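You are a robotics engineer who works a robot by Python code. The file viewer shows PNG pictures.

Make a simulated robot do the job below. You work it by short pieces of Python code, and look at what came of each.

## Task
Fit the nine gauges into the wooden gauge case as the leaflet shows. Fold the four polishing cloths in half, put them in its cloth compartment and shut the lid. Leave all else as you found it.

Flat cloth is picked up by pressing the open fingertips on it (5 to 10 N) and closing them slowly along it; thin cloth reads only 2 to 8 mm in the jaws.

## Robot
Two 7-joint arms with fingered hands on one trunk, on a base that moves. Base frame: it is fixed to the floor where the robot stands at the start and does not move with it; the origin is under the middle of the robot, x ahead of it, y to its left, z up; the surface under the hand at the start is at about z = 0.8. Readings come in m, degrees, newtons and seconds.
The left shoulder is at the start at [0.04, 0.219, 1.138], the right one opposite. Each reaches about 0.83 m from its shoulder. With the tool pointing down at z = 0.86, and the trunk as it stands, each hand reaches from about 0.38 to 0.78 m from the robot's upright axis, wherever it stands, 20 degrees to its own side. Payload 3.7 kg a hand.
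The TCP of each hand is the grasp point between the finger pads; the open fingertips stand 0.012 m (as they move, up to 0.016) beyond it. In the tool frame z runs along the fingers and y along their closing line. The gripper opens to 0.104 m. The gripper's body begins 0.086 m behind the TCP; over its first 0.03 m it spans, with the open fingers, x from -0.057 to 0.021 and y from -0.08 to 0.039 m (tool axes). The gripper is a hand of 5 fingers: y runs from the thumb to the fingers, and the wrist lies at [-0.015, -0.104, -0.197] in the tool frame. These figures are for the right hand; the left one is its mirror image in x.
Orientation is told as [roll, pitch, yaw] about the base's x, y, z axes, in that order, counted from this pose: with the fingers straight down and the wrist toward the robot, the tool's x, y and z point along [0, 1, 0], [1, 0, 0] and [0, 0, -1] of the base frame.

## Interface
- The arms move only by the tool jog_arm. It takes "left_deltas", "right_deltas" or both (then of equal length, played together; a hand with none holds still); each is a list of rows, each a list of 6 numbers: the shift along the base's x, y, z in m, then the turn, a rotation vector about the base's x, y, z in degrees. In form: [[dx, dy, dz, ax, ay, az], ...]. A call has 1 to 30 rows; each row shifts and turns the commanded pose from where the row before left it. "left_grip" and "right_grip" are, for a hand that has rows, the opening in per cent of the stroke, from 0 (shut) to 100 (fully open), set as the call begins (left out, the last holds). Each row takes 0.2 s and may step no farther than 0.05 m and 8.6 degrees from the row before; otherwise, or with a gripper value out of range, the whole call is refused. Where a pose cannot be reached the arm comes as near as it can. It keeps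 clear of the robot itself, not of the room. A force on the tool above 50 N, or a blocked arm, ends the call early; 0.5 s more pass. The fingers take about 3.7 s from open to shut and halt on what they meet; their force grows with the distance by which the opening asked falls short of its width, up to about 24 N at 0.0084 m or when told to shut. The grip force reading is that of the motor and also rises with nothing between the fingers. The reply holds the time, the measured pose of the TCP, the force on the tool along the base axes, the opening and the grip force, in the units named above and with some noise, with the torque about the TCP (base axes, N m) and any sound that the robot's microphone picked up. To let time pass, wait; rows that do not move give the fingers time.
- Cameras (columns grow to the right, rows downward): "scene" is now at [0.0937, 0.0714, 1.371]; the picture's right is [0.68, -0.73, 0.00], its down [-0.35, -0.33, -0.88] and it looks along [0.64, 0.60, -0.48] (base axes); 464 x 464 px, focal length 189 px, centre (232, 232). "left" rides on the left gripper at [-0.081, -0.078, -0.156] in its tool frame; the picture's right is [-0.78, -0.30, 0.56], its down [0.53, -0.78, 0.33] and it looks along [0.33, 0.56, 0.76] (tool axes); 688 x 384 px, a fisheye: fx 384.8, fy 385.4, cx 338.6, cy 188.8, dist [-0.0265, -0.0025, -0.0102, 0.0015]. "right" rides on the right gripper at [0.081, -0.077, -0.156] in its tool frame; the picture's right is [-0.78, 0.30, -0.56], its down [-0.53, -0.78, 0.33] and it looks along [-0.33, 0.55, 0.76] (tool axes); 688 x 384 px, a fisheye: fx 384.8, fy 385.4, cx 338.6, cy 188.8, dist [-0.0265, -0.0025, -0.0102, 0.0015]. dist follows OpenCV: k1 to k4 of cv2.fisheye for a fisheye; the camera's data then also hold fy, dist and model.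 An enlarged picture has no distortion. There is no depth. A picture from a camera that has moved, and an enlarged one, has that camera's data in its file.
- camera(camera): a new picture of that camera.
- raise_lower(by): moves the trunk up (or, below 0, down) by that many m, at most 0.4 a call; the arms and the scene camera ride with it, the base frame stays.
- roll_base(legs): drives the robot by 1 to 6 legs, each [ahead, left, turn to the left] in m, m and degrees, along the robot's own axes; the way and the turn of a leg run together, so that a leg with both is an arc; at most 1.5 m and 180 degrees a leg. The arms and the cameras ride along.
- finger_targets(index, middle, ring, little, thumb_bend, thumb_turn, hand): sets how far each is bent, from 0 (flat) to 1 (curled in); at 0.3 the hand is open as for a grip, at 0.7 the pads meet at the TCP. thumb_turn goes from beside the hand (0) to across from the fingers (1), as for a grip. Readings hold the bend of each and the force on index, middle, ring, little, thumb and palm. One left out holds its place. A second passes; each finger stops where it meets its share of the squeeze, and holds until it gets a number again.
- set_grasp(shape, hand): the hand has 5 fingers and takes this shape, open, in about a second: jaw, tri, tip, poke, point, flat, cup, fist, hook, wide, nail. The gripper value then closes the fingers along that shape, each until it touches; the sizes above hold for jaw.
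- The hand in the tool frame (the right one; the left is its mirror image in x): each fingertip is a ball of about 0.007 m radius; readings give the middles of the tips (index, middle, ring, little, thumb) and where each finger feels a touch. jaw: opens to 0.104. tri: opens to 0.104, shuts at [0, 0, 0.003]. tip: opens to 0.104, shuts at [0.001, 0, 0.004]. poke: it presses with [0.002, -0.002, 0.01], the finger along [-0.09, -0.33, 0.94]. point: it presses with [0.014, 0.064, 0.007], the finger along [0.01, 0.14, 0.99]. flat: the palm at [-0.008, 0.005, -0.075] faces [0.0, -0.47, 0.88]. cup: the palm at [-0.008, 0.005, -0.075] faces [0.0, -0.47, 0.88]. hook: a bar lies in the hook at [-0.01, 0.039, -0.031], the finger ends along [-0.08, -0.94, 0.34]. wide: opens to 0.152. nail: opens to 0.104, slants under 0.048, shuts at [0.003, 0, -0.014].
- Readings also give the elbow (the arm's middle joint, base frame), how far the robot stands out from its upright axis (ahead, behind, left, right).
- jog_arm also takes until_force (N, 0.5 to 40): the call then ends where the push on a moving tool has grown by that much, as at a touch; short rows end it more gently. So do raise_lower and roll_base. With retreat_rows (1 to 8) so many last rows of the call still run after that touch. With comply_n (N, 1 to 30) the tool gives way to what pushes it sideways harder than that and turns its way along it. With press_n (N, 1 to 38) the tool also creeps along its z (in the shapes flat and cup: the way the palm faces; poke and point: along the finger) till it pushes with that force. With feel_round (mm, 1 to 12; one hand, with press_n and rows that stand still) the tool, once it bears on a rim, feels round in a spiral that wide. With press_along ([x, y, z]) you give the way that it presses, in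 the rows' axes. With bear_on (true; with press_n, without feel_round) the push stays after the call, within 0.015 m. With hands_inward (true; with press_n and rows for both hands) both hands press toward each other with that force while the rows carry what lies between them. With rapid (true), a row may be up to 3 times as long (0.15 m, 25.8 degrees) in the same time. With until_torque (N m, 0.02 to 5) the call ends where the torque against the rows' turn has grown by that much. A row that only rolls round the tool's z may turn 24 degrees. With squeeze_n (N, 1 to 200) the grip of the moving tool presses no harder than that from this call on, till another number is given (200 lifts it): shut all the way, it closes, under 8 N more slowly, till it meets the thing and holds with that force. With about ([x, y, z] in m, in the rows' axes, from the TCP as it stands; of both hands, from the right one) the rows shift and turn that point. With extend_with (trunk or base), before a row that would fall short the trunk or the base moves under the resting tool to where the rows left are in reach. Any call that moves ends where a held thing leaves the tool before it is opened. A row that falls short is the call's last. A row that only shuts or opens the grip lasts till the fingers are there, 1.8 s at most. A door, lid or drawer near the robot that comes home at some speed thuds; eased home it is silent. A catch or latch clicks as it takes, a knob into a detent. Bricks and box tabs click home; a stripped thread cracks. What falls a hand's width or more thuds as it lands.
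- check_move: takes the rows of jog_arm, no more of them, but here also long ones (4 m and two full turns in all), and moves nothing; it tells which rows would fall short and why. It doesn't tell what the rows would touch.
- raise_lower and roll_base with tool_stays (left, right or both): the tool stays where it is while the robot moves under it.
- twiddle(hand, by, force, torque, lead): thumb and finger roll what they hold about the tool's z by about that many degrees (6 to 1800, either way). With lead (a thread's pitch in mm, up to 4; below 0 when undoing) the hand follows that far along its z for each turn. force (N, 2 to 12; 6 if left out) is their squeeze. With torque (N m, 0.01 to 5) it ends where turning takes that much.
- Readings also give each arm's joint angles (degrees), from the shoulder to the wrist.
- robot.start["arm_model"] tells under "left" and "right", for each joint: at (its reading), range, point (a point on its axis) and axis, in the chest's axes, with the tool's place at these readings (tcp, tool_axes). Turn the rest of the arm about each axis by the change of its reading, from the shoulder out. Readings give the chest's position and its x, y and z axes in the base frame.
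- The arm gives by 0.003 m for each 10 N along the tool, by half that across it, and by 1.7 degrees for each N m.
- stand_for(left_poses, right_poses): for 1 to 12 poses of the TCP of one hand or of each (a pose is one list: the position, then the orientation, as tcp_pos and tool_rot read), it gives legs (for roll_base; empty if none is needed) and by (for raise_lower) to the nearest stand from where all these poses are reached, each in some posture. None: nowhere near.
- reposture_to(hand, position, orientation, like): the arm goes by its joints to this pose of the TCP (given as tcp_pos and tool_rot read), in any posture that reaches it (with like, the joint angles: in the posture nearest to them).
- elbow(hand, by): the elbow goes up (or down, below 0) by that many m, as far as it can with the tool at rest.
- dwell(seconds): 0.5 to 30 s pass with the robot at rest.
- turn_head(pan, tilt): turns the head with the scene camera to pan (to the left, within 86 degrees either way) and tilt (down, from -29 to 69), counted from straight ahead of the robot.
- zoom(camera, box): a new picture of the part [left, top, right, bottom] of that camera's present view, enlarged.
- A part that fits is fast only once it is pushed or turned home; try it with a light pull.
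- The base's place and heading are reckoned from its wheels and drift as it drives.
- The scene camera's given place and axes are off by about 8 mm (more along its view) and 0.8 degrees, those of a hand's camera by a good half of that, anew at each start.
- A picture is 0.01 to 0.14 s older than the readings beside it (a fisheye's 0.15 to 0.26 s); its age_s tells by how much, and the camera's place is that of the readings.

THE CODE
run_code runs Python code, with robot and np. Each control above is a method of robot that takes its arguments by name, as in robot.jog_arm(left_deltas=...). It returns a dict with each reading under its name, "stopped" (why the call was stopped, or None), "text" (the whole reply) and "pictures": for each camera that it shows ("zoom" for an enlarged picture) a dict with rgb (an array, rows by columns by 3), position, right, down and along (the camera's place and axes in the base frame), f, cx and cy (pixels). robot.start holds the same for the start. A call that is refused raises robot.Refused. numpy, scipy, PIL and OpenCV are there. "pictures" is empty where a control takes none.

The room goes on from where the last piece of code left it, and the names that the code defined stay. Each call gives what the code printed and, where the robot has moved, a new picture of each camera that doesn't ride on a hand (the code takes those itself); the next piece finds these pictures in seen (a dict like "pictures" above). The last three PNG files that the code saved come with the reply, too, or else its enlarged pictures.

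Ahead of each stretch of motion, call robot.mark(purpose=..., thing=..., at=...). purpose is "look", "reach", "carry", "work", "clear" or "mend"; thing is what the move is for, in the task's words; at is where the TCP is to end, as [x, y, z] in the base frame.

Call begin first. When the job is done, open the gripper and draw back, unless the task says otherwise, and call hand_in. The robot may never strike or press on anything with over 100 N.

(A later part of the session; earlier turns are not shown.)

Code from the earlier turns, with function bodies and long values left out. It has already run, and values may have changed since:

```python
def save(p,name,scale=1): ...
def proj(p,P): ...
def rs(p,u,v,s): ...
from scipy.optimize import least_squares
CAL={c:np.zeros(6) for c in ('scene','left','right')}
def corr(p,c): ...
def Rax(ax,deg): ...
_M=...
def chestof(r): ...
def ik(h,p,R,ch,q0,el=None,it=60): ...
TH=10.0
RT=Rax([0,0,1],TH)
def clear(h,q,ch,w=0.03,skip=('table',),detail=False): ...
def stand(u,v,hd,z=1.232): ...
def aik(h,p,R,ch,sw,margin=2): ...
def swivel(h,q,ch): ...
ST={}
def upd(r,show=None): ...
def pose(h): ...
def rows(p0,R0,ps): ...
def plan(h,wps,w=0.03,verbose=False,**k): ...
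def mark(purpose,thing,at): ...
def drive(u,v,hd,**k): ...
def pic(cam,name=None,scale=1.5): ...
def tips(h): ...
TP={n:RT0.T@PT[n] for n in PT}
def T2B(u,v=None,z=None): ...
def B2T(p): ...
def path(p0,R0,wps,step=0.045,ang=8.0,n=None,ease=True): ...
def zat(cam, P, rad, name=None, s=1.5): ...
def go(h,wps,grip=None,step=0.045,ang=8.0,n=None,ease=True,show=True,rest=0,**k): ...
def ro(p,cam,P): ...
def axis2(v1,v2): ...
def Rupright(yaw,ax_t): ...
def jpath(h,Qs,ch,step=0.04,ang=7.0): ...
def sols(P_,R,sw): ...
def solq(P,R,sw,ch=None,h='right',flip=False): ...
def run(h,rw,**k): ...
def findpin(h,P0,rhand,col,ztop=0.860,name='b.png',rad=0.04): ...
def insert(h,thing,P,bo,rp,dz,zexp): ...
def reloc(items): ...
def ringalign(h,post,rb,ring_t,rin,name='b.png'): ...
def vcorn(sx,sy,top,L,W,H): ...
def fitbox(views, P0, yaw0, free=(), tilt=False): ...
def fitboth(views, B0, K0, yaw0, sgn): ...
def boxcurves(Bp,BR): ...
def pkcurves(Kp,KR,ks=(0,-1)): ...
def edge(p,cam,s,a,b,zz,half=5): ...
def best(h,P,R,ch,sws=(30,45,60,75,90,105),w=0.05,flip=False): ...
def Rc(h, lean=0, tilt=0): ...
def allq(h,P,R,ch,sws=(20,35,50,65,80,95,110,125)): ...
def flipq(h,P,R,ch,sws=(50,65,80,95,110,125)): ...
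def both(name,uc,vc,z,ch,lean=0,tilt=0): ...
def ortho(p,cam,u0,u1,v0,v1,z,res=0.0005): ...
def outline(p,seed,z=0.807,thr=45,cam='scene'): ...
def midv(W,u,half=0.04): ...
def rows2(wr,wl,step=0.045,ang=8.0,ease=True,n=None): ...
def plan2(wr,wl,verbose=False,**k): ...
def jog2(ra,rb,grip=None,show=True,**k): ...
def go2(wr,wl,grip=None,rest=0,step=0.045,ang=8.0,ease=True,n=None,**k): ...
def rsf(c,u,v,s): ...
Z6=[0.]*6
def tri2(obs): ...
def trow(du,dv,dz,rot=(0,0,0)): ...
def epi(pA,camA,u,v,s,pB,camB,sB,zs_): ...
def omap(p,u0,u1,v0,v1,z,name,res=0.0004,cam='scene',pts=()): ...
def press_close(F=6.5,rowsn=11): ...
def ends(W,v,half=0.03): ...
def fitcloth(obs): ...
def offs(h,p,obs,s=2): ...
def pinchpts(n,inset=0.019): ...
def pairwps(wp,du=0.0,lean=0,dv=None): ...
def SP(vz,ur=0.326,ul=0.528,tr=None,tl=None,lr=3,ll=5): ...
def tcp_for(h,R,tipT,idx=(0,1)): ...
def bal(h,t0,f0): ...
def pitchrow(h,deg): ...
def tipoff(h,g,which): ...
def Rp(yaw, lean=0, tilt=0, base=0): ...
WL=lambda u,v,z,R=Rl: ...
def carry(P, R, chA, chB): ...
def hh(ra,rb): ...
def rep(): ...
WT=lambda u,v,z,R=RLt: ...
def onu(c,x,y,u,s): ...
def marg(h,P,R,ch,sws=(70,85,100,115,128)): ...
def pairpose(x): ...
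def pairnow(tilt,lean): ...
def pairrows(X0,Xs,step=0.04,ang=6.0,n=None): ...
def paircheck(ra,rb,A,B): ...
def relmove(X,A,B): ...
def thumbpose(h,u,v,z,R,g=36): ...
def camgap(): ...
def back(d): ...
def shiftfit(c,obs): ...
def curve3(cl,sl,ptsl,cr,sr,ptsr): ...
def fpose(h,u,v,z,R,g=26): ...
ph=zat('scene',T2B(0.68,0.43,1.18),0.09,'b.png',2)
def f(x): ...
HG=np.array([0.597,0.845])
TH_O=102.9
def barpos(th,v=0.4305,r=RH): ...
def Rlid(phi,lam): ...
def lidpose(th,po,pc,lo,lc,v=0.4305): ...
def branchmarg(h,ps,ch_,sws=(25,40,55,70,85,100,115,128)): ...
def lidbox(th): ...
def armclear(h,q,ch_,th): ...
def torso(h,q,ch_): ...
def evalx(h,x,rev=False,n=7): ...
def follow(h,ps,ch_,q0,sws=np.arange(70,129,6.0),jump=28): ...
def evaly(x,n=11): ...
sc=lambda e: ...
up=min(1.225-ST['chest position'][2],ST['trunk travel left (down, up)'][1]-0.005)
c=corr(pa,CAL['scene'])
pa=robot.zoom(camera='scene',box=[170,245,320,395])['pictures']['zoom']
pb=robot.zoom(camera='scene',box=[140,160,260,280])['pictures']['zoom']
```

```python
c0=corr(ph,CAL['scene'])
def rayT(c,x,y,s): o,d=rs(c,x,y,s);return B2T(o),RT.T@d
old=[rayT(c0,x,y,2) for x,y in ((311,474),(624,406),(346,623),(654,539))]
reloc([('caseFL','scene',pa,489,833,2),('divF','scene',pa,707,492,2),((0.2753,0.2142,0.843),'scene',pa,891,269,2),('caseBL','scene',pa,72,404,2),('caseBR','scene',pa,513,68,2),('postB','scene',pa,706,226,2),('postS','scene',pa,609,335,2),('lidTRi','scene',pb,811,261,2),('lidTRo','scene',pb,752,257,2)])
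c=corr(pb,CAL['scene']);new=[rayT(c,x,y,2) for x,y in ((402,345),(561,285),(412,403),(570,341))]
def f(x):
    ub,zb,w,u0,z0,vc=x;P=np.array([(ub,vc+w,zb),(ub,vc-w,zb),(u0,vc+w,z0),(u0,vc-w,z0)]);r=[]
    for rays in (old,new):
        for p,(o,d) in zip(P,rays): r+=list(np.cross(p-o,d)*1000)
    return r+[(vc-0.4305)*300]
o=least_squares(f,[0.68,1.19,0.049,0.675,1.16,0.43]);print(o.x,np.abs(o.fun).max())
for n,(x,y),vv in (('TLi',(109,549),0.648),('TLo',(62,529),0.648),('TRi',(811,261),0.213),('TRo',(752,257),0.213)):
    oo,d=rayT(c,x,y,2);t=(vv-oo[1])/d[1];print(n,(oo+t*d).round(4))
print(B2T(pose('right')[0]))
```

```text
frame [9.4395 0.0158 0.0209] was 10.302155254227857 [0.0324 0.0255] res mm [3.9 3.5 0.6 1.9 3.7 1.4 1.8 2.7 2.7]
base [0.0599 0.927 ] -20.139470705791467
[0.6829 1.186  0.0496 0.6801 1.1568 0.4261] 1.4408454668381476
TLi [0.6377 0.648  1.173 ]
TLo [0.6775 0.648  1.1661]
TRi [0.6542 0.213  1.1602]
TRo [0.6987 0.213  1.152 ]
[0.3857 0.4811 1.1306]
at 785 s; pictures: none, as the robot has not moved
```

```python
BAR=np.array([0.683,1.186]);rv=BAR-HG;RH=np.linalg.norm(rv);TH_O=np.degrees(np.arctan2(rv[1],-rv[0]));TH_C=TH_O-99.8;print(RH,TH_O,TH_C,B2T(barpos(TH_C)))
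LP=[20,56,4,18]
p,R=lidpose(TH_O,*LP);PG=p-R[:,2]*0.045
wr=[(T2B(0.53,0.452,1.215),Rax([0,0,1],-16)@Rlid(14,2)),(T2B(0.625,0.432,1.24),Rax([0,0,1],-3)@Rlid(19,4)),(PG,R)]
rw=plan('right',wr,w=0.03,verbose=True)
p0,R0=pose('right')
ps=path(p0,R0,wr,n=5)+[(p,R)]+[lidpose(th,*LP) for th in np.linspace(TH_O,TH_C,21)[1:]]
print(robot.check_move(right_deltas=rows(p0,R0,ps))['text'].split('time_s')[0])
q=np.array(ST['right_joint angles']);ch_=chestof(ST)
for i,(a,b) in enumerate(ps):
    q,er=ik('right',a,b,ch_,q)
    if i%2: print(q.round(0),round(er,4),round(swivel('right',q,ch_)))
```

```text
0.35167740899864464 104.1547862908772 4.3547862908772 [0.2465 0.4305 0.8717]
0 [0.4016 0.478  1.1438] [116.  66. -97. 119.  70. -87.  73.] 91 0.211 lid/hand 0.0
1 [0.4322 0.4719 1.1659] [116.  64. -96. 113.  70. -81.  65.] 91 0.186 lid/hand 0.0
2 [0.4645 0.4654 1.1854] [115.  62. -95. 107.  71. -75.  56.] 92 0.158 lid/hand 0.0
3 [0.4985 0.4585 1.2023] [114.  59. -94. 100.  73. -68.  47.] 93 0.128 lid/hand 0.0
4 [0.5339 0.4512 1.2164] [113.  56. -93.  91.  77. -61.  36.] 93 0.102 lid/hand 0.0001
5 [0.5716 0.4425 1.2299] [111.  51. -91.  80.  84. -56.  24.] 94 0.076 handle/hand 0.0001
6 [0.6106 0.4343 1.2391] [108.  44. -88.  65.  92. -53.   8.] 96 0.048 handle/hand 0.0
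7 [0.6506 0.4289 1.235 ] [105.  36. -85.  49.  99. -52.  -6.] 98 0.025 handle/hand 0.0
8 [0.6676 0.4274 1.228 ] [103.  32. -83.  41. 102. -52. -13.] 100 0.021 handle/hand 0.0001
sim worst (np.float64(0.021), 'handle/hand', 8) err 0.0001 end q [103.  32. -83.  41. 102. -52. -13.] sw 100 rows 9
every row is in reach
every row is in reach
right fingertips at the last pose, as now bent (base frame): [[0.199, 0.499, 0.888], [0.207, 0.483, 0.885], [0.154, 0.44, 0.891], [0.153, 0.427, 0.891], [0.179, 0.487, 0.852]]
[115.  60. -95. 103.  72. -71.  51.] 0.0 92
[106.  40. -87.  57.  97. -52.  -0.] 0.0001 97
[ 99.  30. -83.  40. 102. -48. -14.] 0.0001 98
[100.  47. -85.  66.  98. -43.  -2.] 0.0001 97
[ 99.  61. -85.  84.  97. -39.   3.] 0.0 97
[ 96.  74. -85.  98.  98. -33.   2.] 0.0 97
[ 92.  86. -85. 108. 106. -25.  -6.] 0.0001 94
[ 89.  97. -91. 114. 131. -17. -34.] 0.0 89
[ 103.  106. -112.  117.  160.  -19.  -71.] 0.0001 87
[ 119.  117. -132.  114.  163.  -27.  -85.] 0.0002 92
[ 129.  126. -144.  108.  163.  -38.  -95.] 0.0002 95
[ 146.  144. -146.   97.  141.  -56.  -88.] 0.0022 116
[ 153.  146. -146.   83.  141.  -67.  -98.] 0.0448 121
at 785 s; pictures: scene
```

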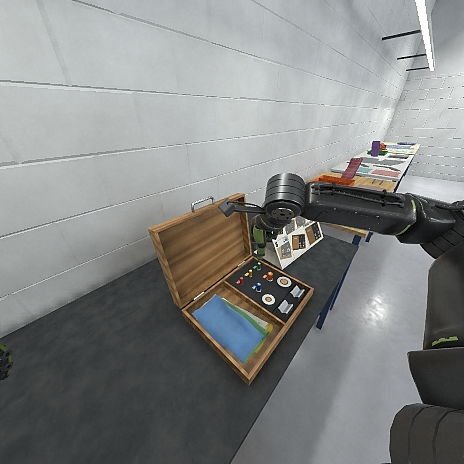

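```python
mark('reach','lid of the gauge case',p)
go('right',wr,grip=32,rest=1,step=0.04)
pr_=zat('right',barpos(TH_O),0.09,'a.png',1.5);ps_=zat('scene',barpos(TH_O),0.09,'b.png',2)
print(ST['chest position'],ST['right_elbow'])
```

```text
right T [0.6683 0.4294 1.2279] rot [4.1, -19.9, 9.3] F [-1.0, 0.1, 0.6] w 0.0337 gf 0.1 ff [0.0, 0.1, 0.0, 0.0, 0.0, 0.1] q [101.8, 32.3, -79.4, 42.3, 98.8, -53.2, -11.9] sw 103
>> None ["right joints allow a turn about the tool's z of: [80.0, -10.0]"]
[-0.0695, 0.945, 1.2251] [0.1652, 0.522, 1.286]
at 788 s; pictures: scene, a.png, b.png
```

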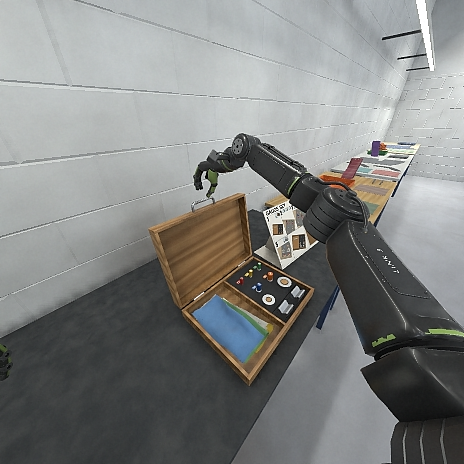

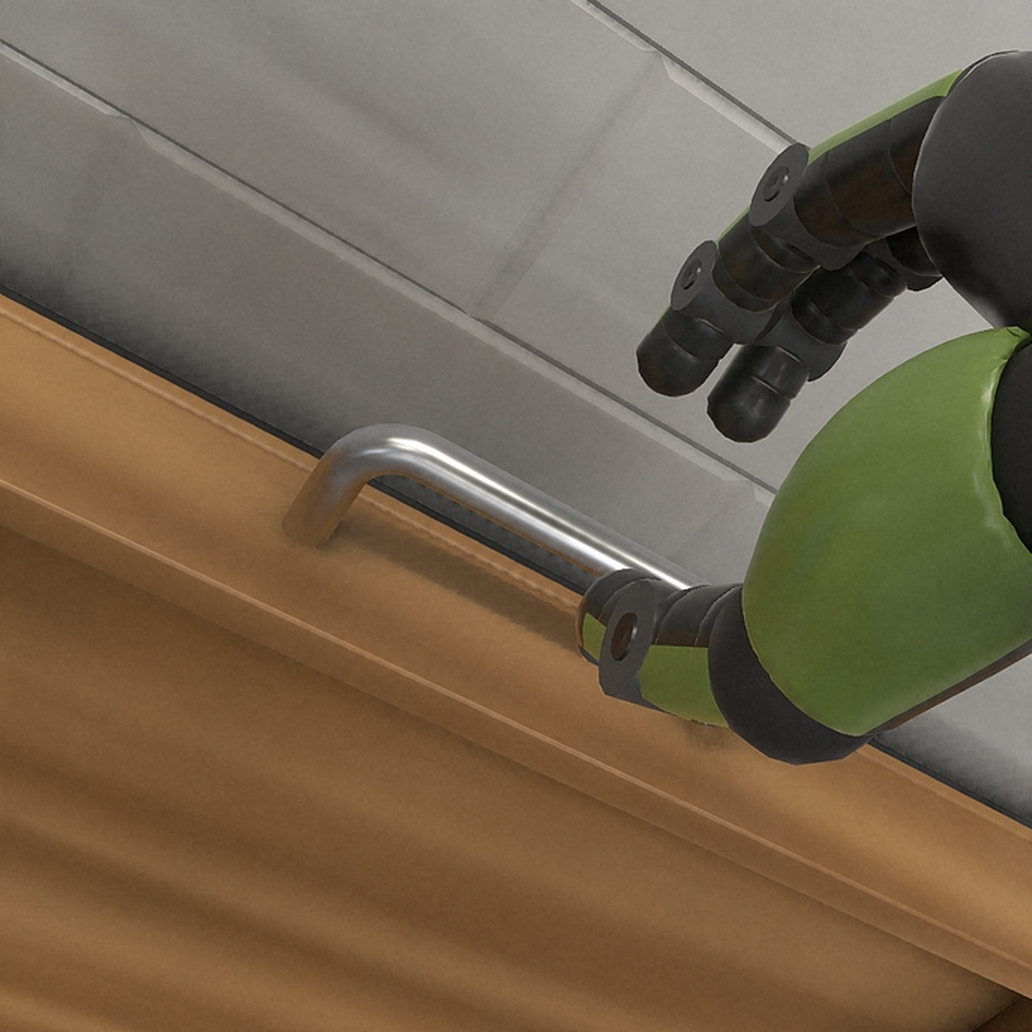

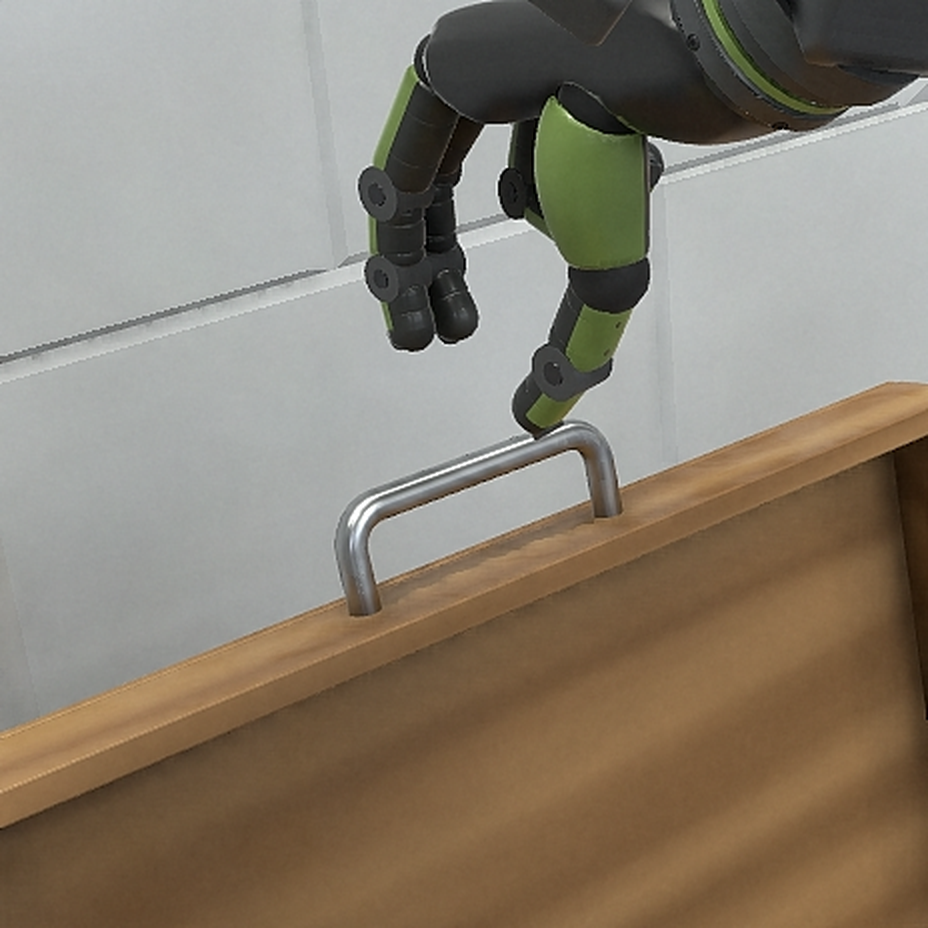

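```python
cs=corr(ps_,CAL['scene']);cr=corr(pr_,CAL['right']);T=tips('right');P,R=pose('right')
print([((np.array(proj(cs,T[i]))+.5)*2).round() for i in (0,1,4)],[((np.array(proj(cr,T[i]))+.5)*1.5).round() for i in (0,1,4)])
def sfit(c,obs,s):
    def f(x):
        r=[]
        for X,(u,v) in obs:
            o,d=rs(c,u,v,s);r+=list(np.cross(X-(o+x),d))
        return r+list(x*0.15)
    return least_squares(f,np.zeros(3)).x
ss=sfit(cs,[(T[0],(411,329)),(T[1],(456,322)),(T[4],(534,410))],2);sr=sfit(cr,[(T[0],(668,363)),(T[1],(742,408)),(T[4],(615,608))],1.5);print(RT.T@ss,RT.T@sr)
def rT(c,sh,x,y,s): o,d=rs(c,x,y,s);return B2T(o+sh),RT.T@d
Rb=[rT(cr,sr,x,y,1.5) for x,y in ((440,460),(540,518),(640,577))]+[rT(cs,ss,x,y,2) for x,y in ((390,500),(470,470),(550,441))]
Lb=[rT(cr,sr,306,528,1.5),rT(cs,ss,364,608,2)];Rr_=[rT(cs,ss,608,512,2)]
def f(x):
    ub,zb,u0,z0,vc=x;r=[]
    for o,d in Rb:
        n=np.cross(d,[0,1,0]);n/=np.linalg.norm(n);r.append((np.array([ub,0,zb])-o)@n*1000)
    for o,d in Lb: r+=list(np.cross(np.array([u0,vc+0.049,z0])-o,d)*1000)
    for o,d in Rr_: r+=list(np.cross(np.array([u0,vc-0.049,z0])-o,d)*1000)
    return r
o=least_squares(f,[0.68,1.19,0.675,1.16,0.43]);print(o.x,o.fun.round(1))
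print('bar in tool',R.T@(T2B(o.x[0],o.x[4],o.x[1])-P))
```

```text
[array([416., 328.]), array([456., 318.]), array([541., 409.])] [array([671., 364.]), array([742., 407.]), array([623., 621.])]
[-0.0016 -0.0001  0.0011] [-0.0029  0.0003  0.0022]
[0.6827 1.1875 0.6754 1.1602 0.4281] [-0.9 -0.1  0.9 -0.1 -0.1  0.2 -0.1 -0.1 -0.1  0.2 -0.4  0.9 -0.1  0.5 -0.9]
bar in tool [-0.0043 -0.0002  0.0428]
at 788 s; pictures: none, as the robot has not moved
```

```python
BAR=o.x[:2].copy();rv=BAR-HG;RH=np.linalg.norm(rv);TH_O=np.degrees(np.arctan2(rv[1],-rv[0]));TH_C=TH_O-99.8;print(RH,TH_O,TH_C)
def barpos(th,v=0.429,r=None): r=r or RH;return T2B(HG[0]-r*np.cos(np.radians(th)),v,HG[1]+r*np.sin(np.radians(th)))
def lidpose(th,po,pc,lo,lc,v=0.429,d=0.003):
    s=(TH_O-th)/(TH_O-TH_C);R=Rlid(po+(pc-po)*s,lo+(lc-lo)*s);return barpos(th,v)+R[:,2]*d,R
LP=[17,58,4,18];p,R=lidpose(TH_O,*LP)
plan('right',[(p,R)],w=0.025);
mark('reach','lid of the gauge case',p)
go('right',[(p-R[:,2]*0.02,R),(p,R)],grip=24,step=0.014,rest=1)
f0=np.array(ST['right_wrist_force'])
zat('right',barpos(TH_O),0.06,'a.png',1.5);zat('scene',barpos(TH_O),0.07,'b.png',2);
```

```text
0.3530296166264687 104.05751002734516 4.2575100273451625
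sim worst (np.float64(-0.005), 'handle/hand', 2) err 0.0 end q [ 99.  27. -79.  34. 100. -53. -16.] sw 102 rows 3
every row is in reach
right T [0.6826 0.4283 1.1846] rot [4.0, -16.9, 9.4] F [-0.8, -0.1, 0.6] w 0.0241 gf 0.1 ff [0.0, 0.1, 0.0, 0.0, 0.0, 0.0] q [98.3, 27.5, -78.2, 34.3, 99.0, -53.3, -16.7] sw 103
>> None ["right joints allow a turn about the tool's z of: [70.0, -10.0]"]
at 790 s; pictures: scene, a.png, b.png
```

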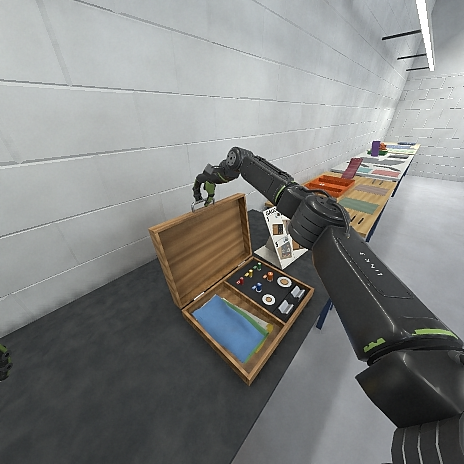

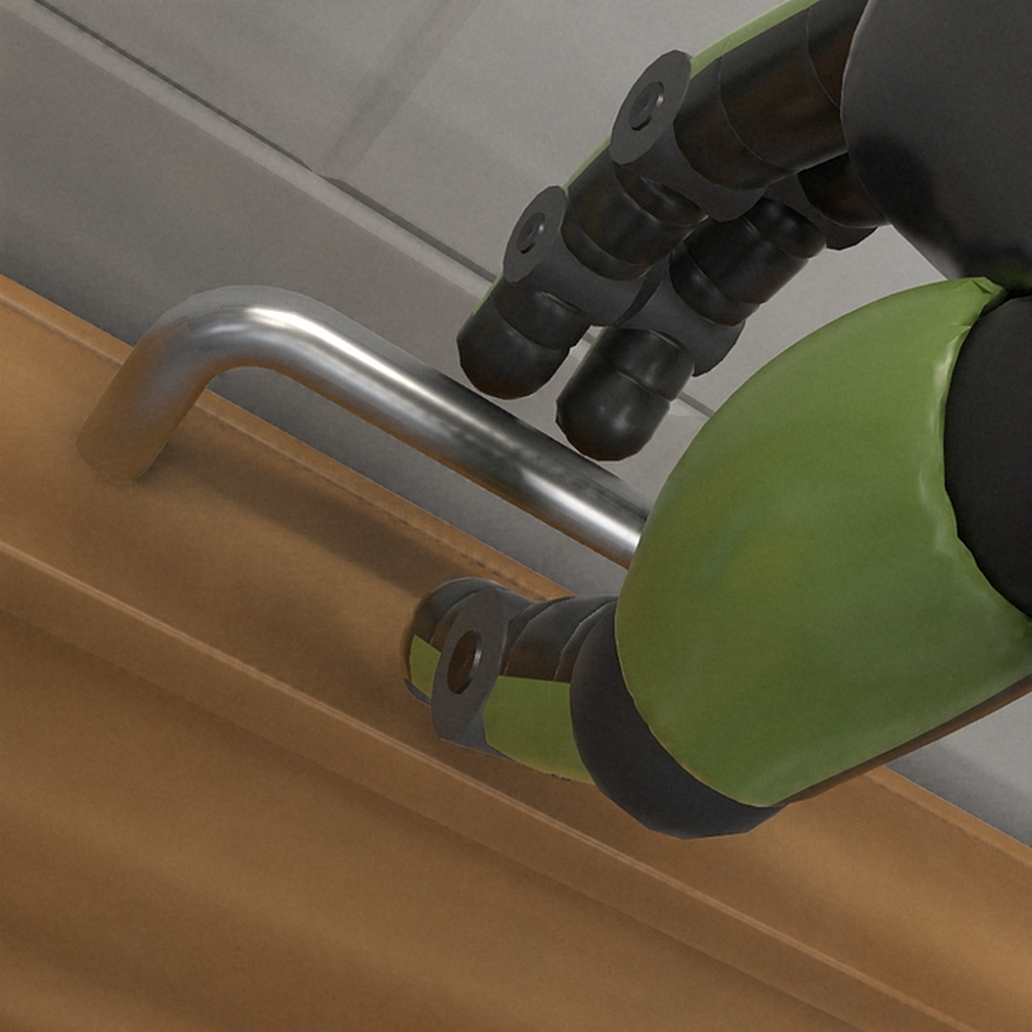

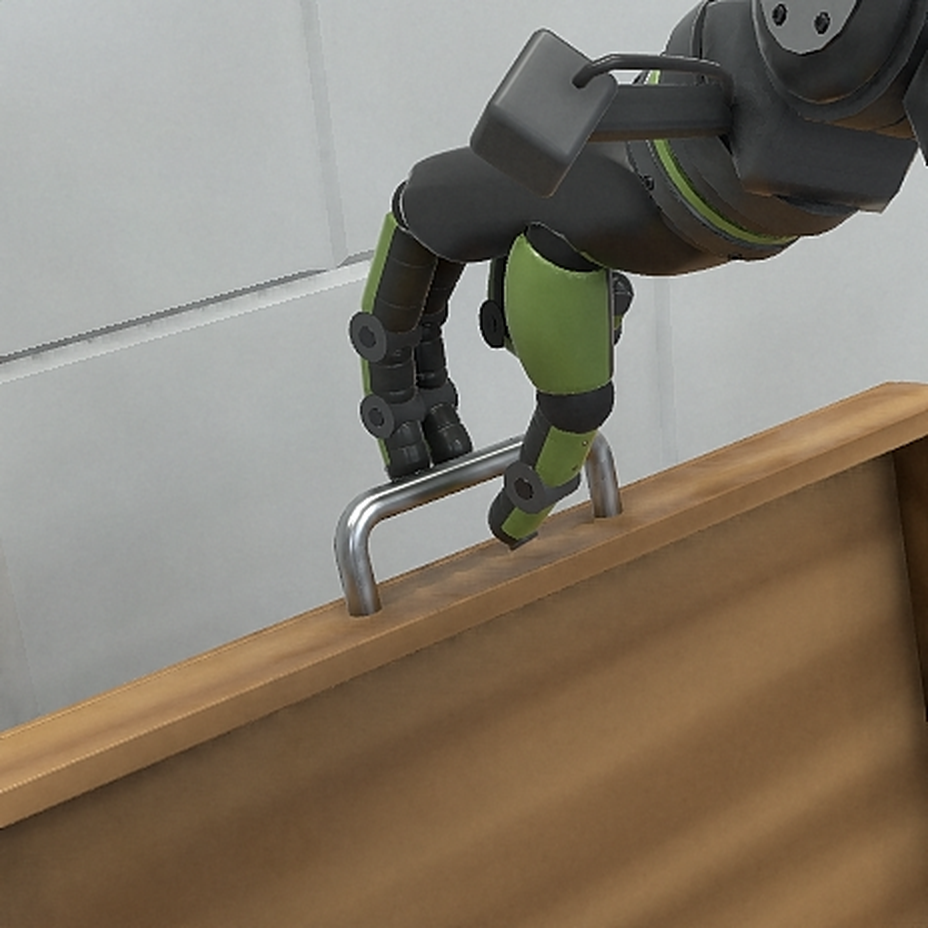

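```python
zt=pose('right')[1][:,2]
upd(robot.jog_arm(right_deltas=[[float(x) for x in zt*0.001]+[0,0,0]]*2+[Z6]*3,right_grip=0,squeeze_n=15),'r')
print(np.array(ST['right_fingertips'])[[0,1,4]],ST.get('right_touch'))
zat('right',barpos(TH_O),0.06,'a.png',1.5);zat('scene',barpos(TH_O),0.07,'b.png',2);
P,R=pose('right');print(R.T@(barpos(TH_O)-P))
```

```text
right T [0.6846 0.4281 1.1805] rot [4.1, -16.7, 9.3] F [-1.2, 1.3, -3.3] w 0.0003 gf 15.0 ff [7.4, 6.2, 0.0, 0.0, 13.6, 0.0] q [98.0, 27.5, -78.2, 34.5, 98.8, -53.2, -16.5] sw 103
>> None ["right joints allow a turn about the tool's z of: [70.0, -10.0]"]
[[ 0.0085  0.0074  0.0035]
 [-0.0077  0.0068  0.0047]
 [-0.0001 -0.0068  0.0031]] [[0.0086, 0.0053, -0.0012], [-0.0081, 0.0043, 0.0004], None, None, [0.0012, -0.0031, -0.0014]]
[ 0.0014  0.0002 -0.0071]
at 792 s; pictures: scene, a.png, b.png
```

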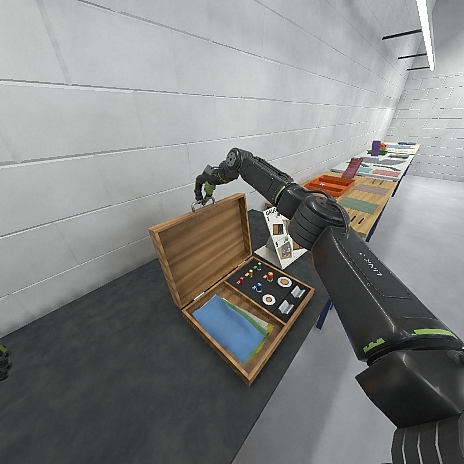

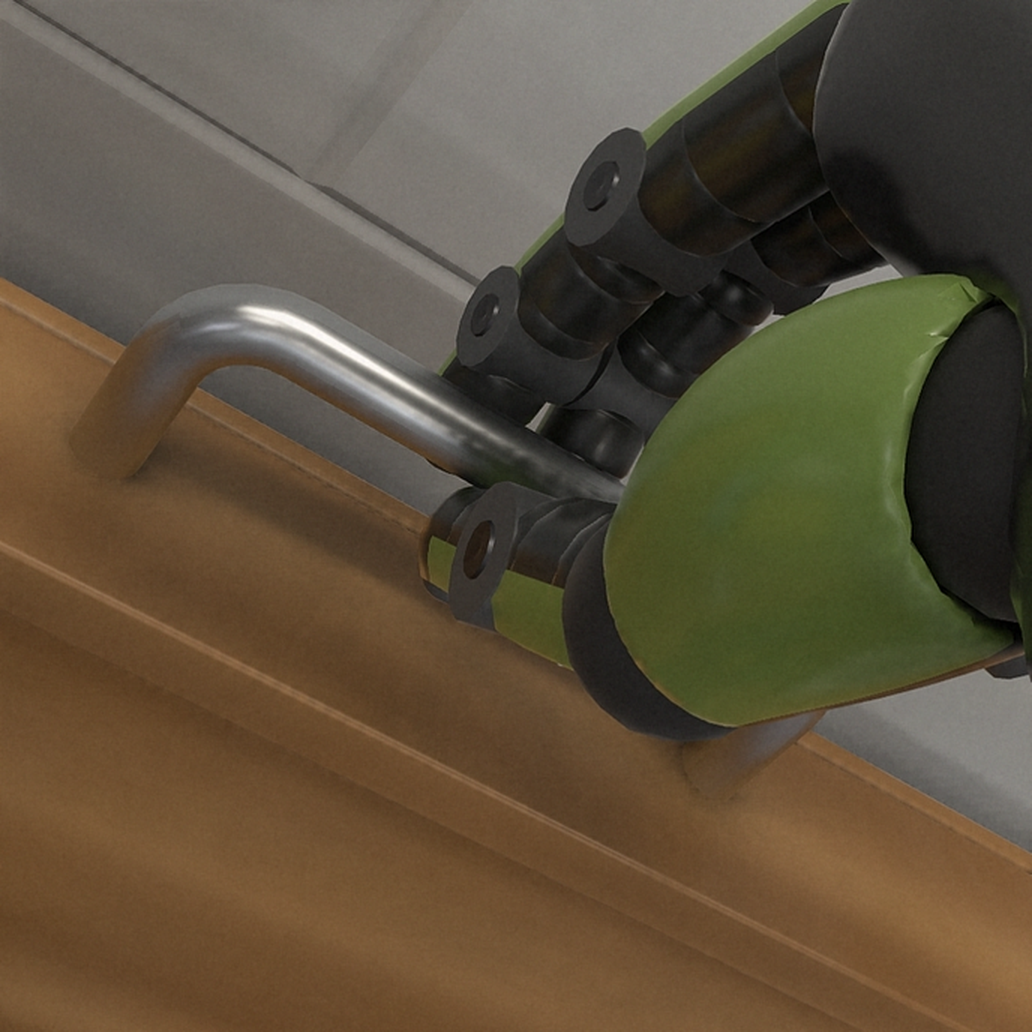

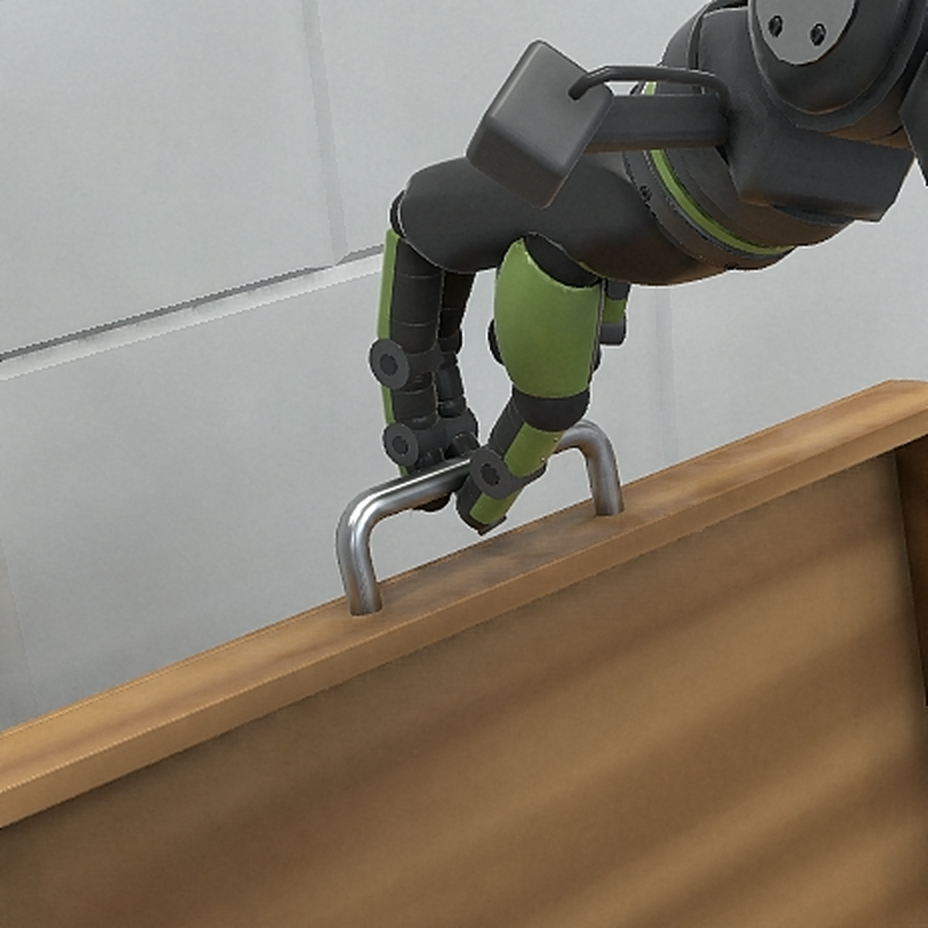

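```python
def arc(t0,t1,step=4.5,d=0.0105,ease=(0.5,0.5)):
    n=int(np.ceil(abs(t1-t0)/step))+1;w=np.ones(n);w[0]=ease[0];w[-1]=ease[1]
    return [lidpose(t0+(t1-t0)*s,*LP,d=d) for s in np.cumsum(w)/w.sum()]
p0,R0=pose('right')
full=arc(TH_O,TH_C);print(len(full),robot.check_move(right_deltas=rows(p0,R0,full))['text'].split('time_s')[0])
ps=arc(TH_O,60)
mark('work','lid of the gauge case',lidpose(TH_C,*LP,d=0.0105)[0])
upd(robot.jog_arm(right_deltas=rows(p0,R0,ps)),'r')
print(np.array(ST['right_fingertips'])[[0,1,4]],ST.get('right_touch'),ST['chest position'])
zat('right',barpos(60),0.08,'a.png',1.5);
p0,R0=pose('right');print(robot.check_move(right_deltas=rows(p0,R0,arc(60,TH_C)))['text'].split('time_s')[0])
```

```text
24 every row is in reach
right fingertips at the last pose, as now bent (base frame): [[0.197, 0.5, 0.874], [0.204, 0.484, 0.871], [0.153, 0.439, 0.889], [0.153, 0.426, 0.891], [0.192, 0.49, 0.861]]
right T [0.4262 0.4306 1.1446] rot [9.8, -35.4, 9.8] F [6.0, 0.6, -13.8] w 0.0 gf 14.6 ff [6.6, 4.5, 0.0, 0.0, 15.9, 0.1] q [86.5, 90.5, -82.6, 110.8, 112.9, -22.0, -14.4] sw 92
>> None ["right joints allow a turn about the tool's z of: [0.0, 0.0]"]
[[ 0.0085  0.0074  0.0035]
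 [-0.0093  0.0058  0.0027]
 [-0.0001 -0.0083  0.0031]] [[0.0088, 0.0035, 0.0007], [-0.0079, 0.0039, -0.0008], None, None, [0.0001, -0.0041, -0.0008]] [-0.0676, 0.9428, 1.2223]
right hand would fall short: row 12, 13, 14 (row 12: joint 2, 3 at its end (1 is at the shoulder); short by 0.016 m and 1.0 degrees; another posture of the arm reaches the last pose; with extend_with the robot looks for a place from which the rows are in reach)
right fingertips at the last pose, as now bent (base frame): [[0.198, 0.5, 0.872], [0.203, 0.483, 0.868], [0.153, 0.438, 0.891], [0.154, 0.425, 0.89], [0.192, 0.49, 0.858]]
at 795 s; pictures: scene, a.png
```

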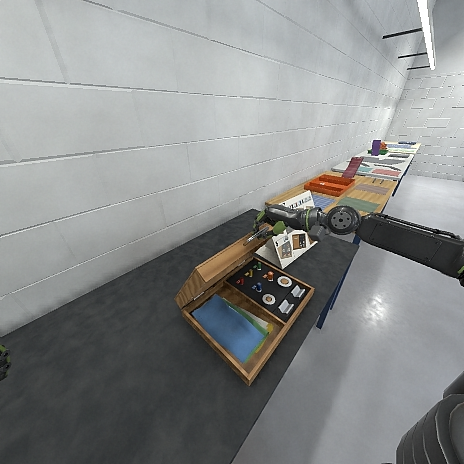

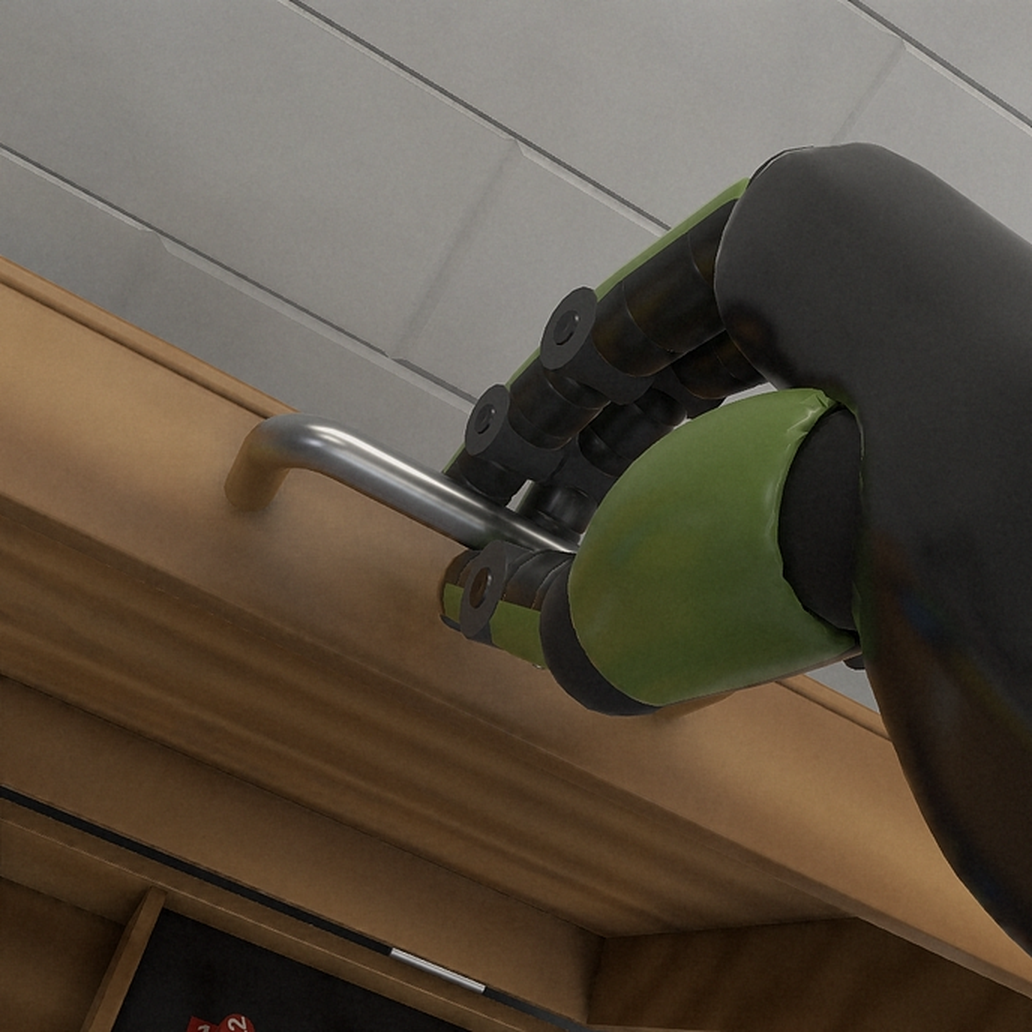

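```python
a=np.radians(60)
upd(robot.jog_arm(right_deltas=[trow(0.0025*np.cos(a),0,-0.0025*np.sin(a))]*2+[Z6]),'r')
print(ST['right_elbow'])
upd(robot.elbow(hand='right',by=-0.13),'r')
print(ST['right_elbow'],ST['chest position'])
p0,R0=pose('right');print(robot.check_move(right_deltas=rows(p0,R0,arc(60,TH_C)))['text'].split('time_s')[0])
```

```text
right T [0.4266 0.4308 1.1438] rot [9.7, -35.7, 9.8] F [2.6, 0.2, -8.9] w 0.0 gf 14.4 ff [5.9, 4.2, 0.0, 0.1, 14.5, 0.1] q [86.1, 90.3, -82.8, 110.5, 113.5, -21.3, -15.2] sw 92
>> None ["right joints allow a turn about the tool's z of: [0.0, 0.0]"]
[-0.1152, 0.408, 1.2239]
right T [0.4285 0.4315 1.1434] rot [9.9, -35.6, 9.7] F [4.4, -0.4, -9.9] w 0.0003 gf 14.8 ff [7.9, 5.2, 0.0, 0.0, 13.3, 0.1] q [79.7, 90.1, -76.8, 110.5, 113.1, -20.9, -14.9] sw 92
[-0.1141, 0.4071, 1.227] [-0.0688, 0.9436, 1.2249]
every row is in reach
right fingertips at the last pose, as now bent (base frame): [[0.199, 0.501, 0.869], [0.204, 0.483, 0.864], [0.154, 0.438, 0.889], [0.155, 0.426, 0.888], [0.194, 0.49, 0.855]]
at 798 s; pictures: scene
```

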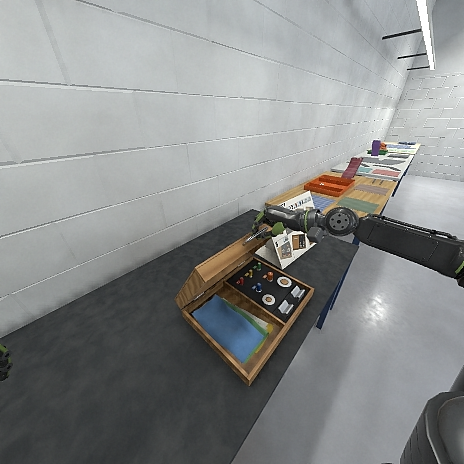

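```python
ch_=chestof(ST);q0=np.array(ST['right_joint angles']);L=_M['right']['lim']
P0,R0=pose('right')
ph0=17+(58-17)*(TH_O-60)/99.8;la0=4+14*(TH_O-60)/99.8;print(ph0,la0)
def pose2(th,pc,lc,d=0.0075,t0=60,p0=None,l0=None):
    s=(t0-th)/(t0-TH_C);p0=ph0 if p0 is None else p0;l0=la0 if l0 is None else l0
    R=Rlid(p0+(pc-p0)*s,l0+(lc-l0)*s);return barpos(th,0.431,0.351)+R[:,2]*d,R
for pc in (48,58,68):
    for lc in (10,20,30):
        p,R=pose2(TH_C,pc,lc)
        S=[(round(np.minimum(q-L[:,0],L[:,1]-q).min()),sw,q.round().astype(int).tolist()) for sw in range(70,135,5) for q in aik('right',p,R,ch_,sw,margin=-20) if q[0]>60 and q[5]<0]
        out=[]
        for te in (TH_C,-3):
            ps=[pose2(t,pc,lc) for t in np.linspace(60,te,15)[1:]];out.append(robot.check_move(right_deltas=rows(P0,R0,ps))['text'].split('\n')[0][:95])
        print(pc,lc,max(S) if S else None,out)
```

```text
35.09977866854861 10.180412228284892
48 10 (-3, 115, [146, 148, -150, 95, 137, -51, -96]) ['every row is in reach', 'every row is in reach']
48 20 (-3, 125, [155, 150, -147, 87, 129, -66, -86]) ['every row is in reach', 'every row is in reach']
48 30 (-2, 130, [162, 149, -148, 77, 128, -78, -81]) ['every row is in reach', 'every row is in reach']
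58 10 (-6, 120, [151, 153, -150, 87, 144, -60, -106]) ['every row is in reach', 'every row is in reach']
58 20 (-4, 125, [157, 151, -150, 79, 139, -72, -98]) ['every row is in reach', 'every row is in reach']
58 30 (-3, 130, [164, 149, -150, 70, 136, -84, -92]) ['every row is in reach', 'every row is in reach']
68 10 (-7, 120, [154, 153, -154, 79, 154, -68, -117]) ['every row is in reach', 'every row is in reach']
68 20 (-6, 125, [161, 151, -153, 71, 148, -79, -108]) ['every row is in reach', 'every row is in reach']
68 30 (-6, 70, [169, 121, 153, 61, -163, -86, -132]) ['every row is in reach', 'every row is in reach']
at 798 s; pictures: scene
```

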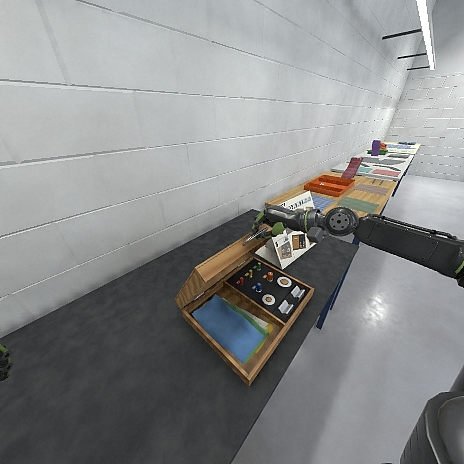

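```python
def arc2(t0,t1,pc=58,lc=18,step=4.0,d=0.0095,ease=(0.5,0.5)):
    n=int(np.ceil(abs(t1-t0)/step))+1;w=np.ones(n);w[0]=ease[0];w[-1]=ease[1]
    return [pose2(t0+(t1-t0)*s,pc,lc,d=d) for s in np.cumsum(w)/w.sum()]
def frad(th):
    F=RT.T@(np.array(ST['right_wrist_force'])-f0);a=np.radians(th);P,R=pose('right');b=B2T(P-R[:,2]*0.0075);rv=b[[0,2]]-HG
    print('F radial(out+) %.1f closing %.1f side %.1f'%(-F[0]*np.cos(a)+F[2]*np.sin(a),-F[0]*np.sin(a)-F[2]*np.cos(a),F[1]),'r %.4f th %.1f'%(np.linalg.norm(rv),np.degrees(np.arctan2(rv[1],-rv[0]))))
frad(60)
p0,R0=pose('right');ps=arc2(60,41)
upd(robot.jog_arm(right_deltas=rows(p0,R0,ps),squeeze_n=10),'r');frad(41)
print(np.array(ST['right_fingertips'])[[0,1,4]],ST.get('right_touch'),ST['chest position'],ST['right_elbow'])
zat('right',barpos(41),0.08,'a.png',1.5);
p0,R0=pose('right');print(robot.check_move(right_deltas=rows(p0,R0,arc2(41,TH_C)))['text'].split('\n')[0])
```

```text
F radial(out+) -11.6 closing 0.9 side -1.1 r 0.3500 th 60.4
right T [0.3392 0.4317 1.0711] rot [12.5, -43.0, 9.3] F [4.8, 0.1, -6.6] w 0.0003 gf 10.4 ff [5.4, 2.5, 0.0, 0.0, 9.5, 0.1] q [109.9, 108.5, -121.5, 116.2, 165.4, -19.6, -80.6] sw 88
>> None ["right joints allow a turn about the tool's z of: [30.0, -150.0]"]
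F radial(out+) -8.9 closing 1.8 side -0.7 r 0.3502 th 41.4
[[ 0.0086  0.0079  0.0037]
 [-0.0087  0.0055  0.0028]
 [-0.0011 -0.0078  0.0032]] [[0.0089, 0.0043, -0.0005], [-0.0076, 0.0029, -0.0017], None, None, [-0.0001, -0.0048, -0.0029]] [-0.0699, 0.9437, 1.2251] [-0.2058, 0.436, 1.187]
right hand would fall short: row 8, 9, 10, 11 (row 8: joint 2, 3 at its end (1 is at the shoulder); short by 0.005 m and 0.0 degrees; another posture of the arm reaches the last pose; with extend_with the robot looks for a place from which the rows are in reach)
at 800 s; pictures: scene, a.png
```

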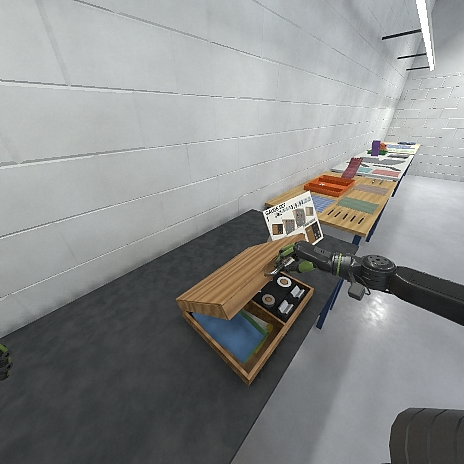

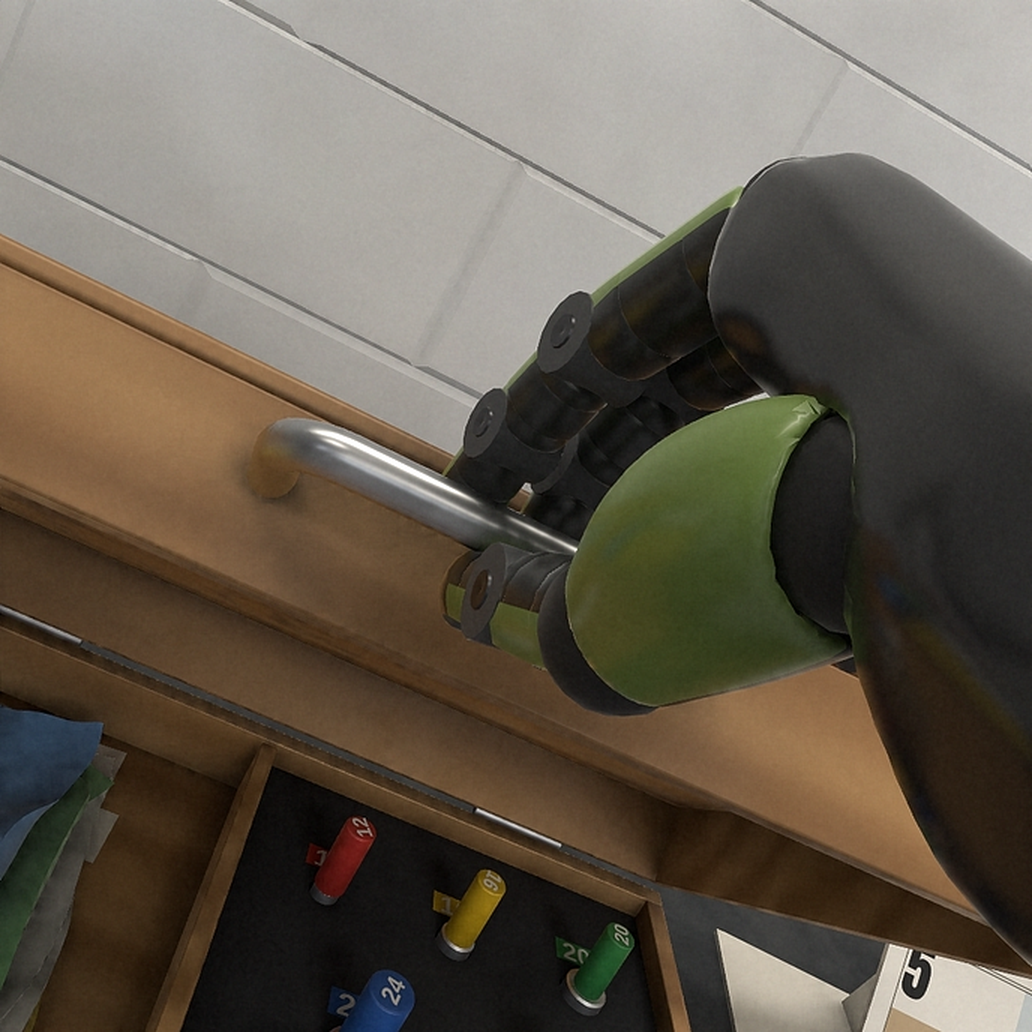

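```python
x,y,h0=ST['robot x, y, heading'];b=B2T([x,y,0]);hd0=h0-TH;print(b,hd0)
q0=np.array(ST['right_joint angles'])
def best_in(p,R,ch_):
    S=[(round(np.minimum(q-L[:,0],L[:,1]-q).min()),sw,q.round().astype(int).tolist()) for sw in range(60,131,5) for q in aik('right',p,R,ch_,sw,margin=-20) if q[0]>40 and q[5]<0 and q[2]<0]
    return max(S) if S else None
for du,dh,dz in ((0,0,0),(0,0,-0.08),(0,0,-0.12),(0,0,-0.16),(-0.06,0,0),(-0.1,0,0),(-0.15,0,0),(0,-10,0),(0,-20,0)):
    ch_=stand(b[0]+du,b[1],hd0+dh,1.225+dz);print(du,dh,dz,'L',clear('left',np.array(ST['left_joint angles']),ch_,skip=())[0].round(3))
    q=q0.copy()
    for s in np.linspace(0,1,9)[1:]: q,er=ik('right',*pose('right'),stand(b[0]+du*s,b[1],hd0+dh*s,1.225+dz*s),q)
    print('   now',q.round(0),round(er,4));em=0
    for p,R in arc2(41,TH_C-1): q,er=ik('right',p,R,ch_,q);em=max(em,er)
    print('   end',q.round(0),round(em,4),best_in(p,R,ch_))
```

```text
[0.0599 0.927  0.    ] -20.139470705791467
0 0 0 L 0.234
   now [ 113.  107. -125.  116.  163.  -19.  -78.] 0.0001
   end [ 157.  146. -146.   79.  140.  -70. -100.] 0.0687 (-4, 125, [158, 151, -151, 78, 140, -70, -101])
0 0 -0.08 L 0.154
   now [ 95. 107. -95. 118. 151. -21. -55.] 0.0
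   end [ 150.  146. -146.   94.  144.  -61.  -91.] 0.0064 (0, 120, [150, 146, -147, 94, 144, -61, -92])
0 0 -0.12 L 0.114
   now [ 88. 106. -82. 118. 145. -24. -43.] 0.0
   end [ 141.  138. -146.  100.  157.  -53.  -95.] 0.0035 (3, 115, [144, 142, -144, 100, 149, -55, -90])
0 0 -0.16 L 0.074
   now [ 84. 105. -70. 116. 140. -27. -33.] 0.0
   end [ 134.  133. -141.  106.  163.  -48.  -95.] 0.0002 (19, 60, [87, 108, -128, 106, -143, -55, -140])
-0.06 0 0 L 0.234
   now [ 140.   98. -146.  111.  163.  -13.  -79.] 0.0493
   end [ 167.  146. -146.   79.  132.  -66.  -96.] 0.1148 (-12, 130, [166, 150, -159, 76, 139, -64, -101])
-0.1 0 0 L 0.234
   now [ 142.   97. -146.  114.  162.   -7.  -73.] 0.0744
   end [ 169.  146. -146.   78.  128.  -64.  -94.] 0.1781 (-19, 130, [171, 148, -166, 73, 142, -59, -103])
-0.15 0 0 L 0.234
   now [ 165.   94. -146.  115.  163.   -3.  -81.] 0.298
   end [ 169.  146. -146.   76.  125.  -60.  -92.] 0.2999 None
0 -10 0 L 0.234
   now [ 10.  83. -22. 110. 163. -17. -77.] 0.0002
   end [ -11.   44.   -2.   75.  159.  -61. -112.] 0.0002 (-19, 130, [170, 148, -166, 75, 138, -68, -100])
0 -20 0 L 0.166
   now [ 46.  66. -50. 103. 134. -23. -53.] 0.0
   end [   7.   42.  -21.   69.  158.  -61. -110.] 0.0 (23, 60, [46, 58, -97, 69, -141, -65, -145])
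at 800 s; pictures: none, as the robot has not moved
```

```python
upd(robot.raise_lower(by=-0.17,tool_stays='right'),'rl');frad(41)
print(ST['chest position'],ST['right_elbow'])
p0,R0=pose('right');ch_=chestof(ST)
for pc,lc in ((58,18),(52,18),(52,10),(56,10),(56,26),(50,26),(62,10)):
    q=np.array(ST['right_joint angles']);em=0;mm=99
    for p,R in arc2(41,TH_C-1,pc,lc): q,er=ik('right',p,R,ch_,q);em=max(em,er);mm=min(mm,np.minimum(q-L[:,0],L[:,1]-q).min())
    print(pc,lc,q.round(0),round(em,4),round(mm),robot.check_move(right_deltas=rows(p0,R0,arc2(41,TH_C-3,pc,lc)))['text'].split('\n')[0][:120])
```

```text
right T [0.3379 0.4323 1.0699] rot [12.5, -42.9, 9.6] F [5.2, -1.1, -7.6] w 0.0003 gf 9.6 ff [4.6, 3.0, 0.0, 0.1, 9.4, 0.1] q [86.6, 106.2, -70.5, 116.2, 138.5, -30.0, -30.3] sw 99
left T [0.5702 1.0291 0.8815] rot [3.5, 5.7, -30.8] F [-0.2, -0.4, 0.5] w 0.0277 gf 0.1 ff [0.0, 0.1, 0.0, 0.0, 0.1, 0.1] q [45.6, 57.7, -27.1, 121.8, 64.5, -93.5, 22.5] sw 121
F radial(out+) -9.7 closing 2.4 side -2.0 r 0.3504 th 41.1
[-0.071, 0.9437, 1.054] [-0.1999, 0.4308, 1.065]
58 18 [ 132.  133. -138.  108.  163.  -48.  -94.] 0.0002 1 every row is in reach
52 18 [ 125.  129. -135.  110.  163.  -44.  -90.] 0.0002 1 every row is in reach
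52 10 [ 125.  135. -133.  116.  155.  -37.  -89.] 0.0 9 every row is in reach
56 10 [ 129.  137. -136.  115.  157.  -39.  -92.] 0.0 7 every row is in reach
56 26 [ 134.  129. -140.  102.  163.  -55.  -88.] 0.0002 1 every row is in reach
50 26 [ 128.  125. -137.  105.  163.  -52.  -84.] 0.0002 1 every row is in reach
62 10 [ 135.  141. -138.  112.  159.  -44.  -98.] 0.0 5 every row is in reach
at 803 s; pictures: scene
```

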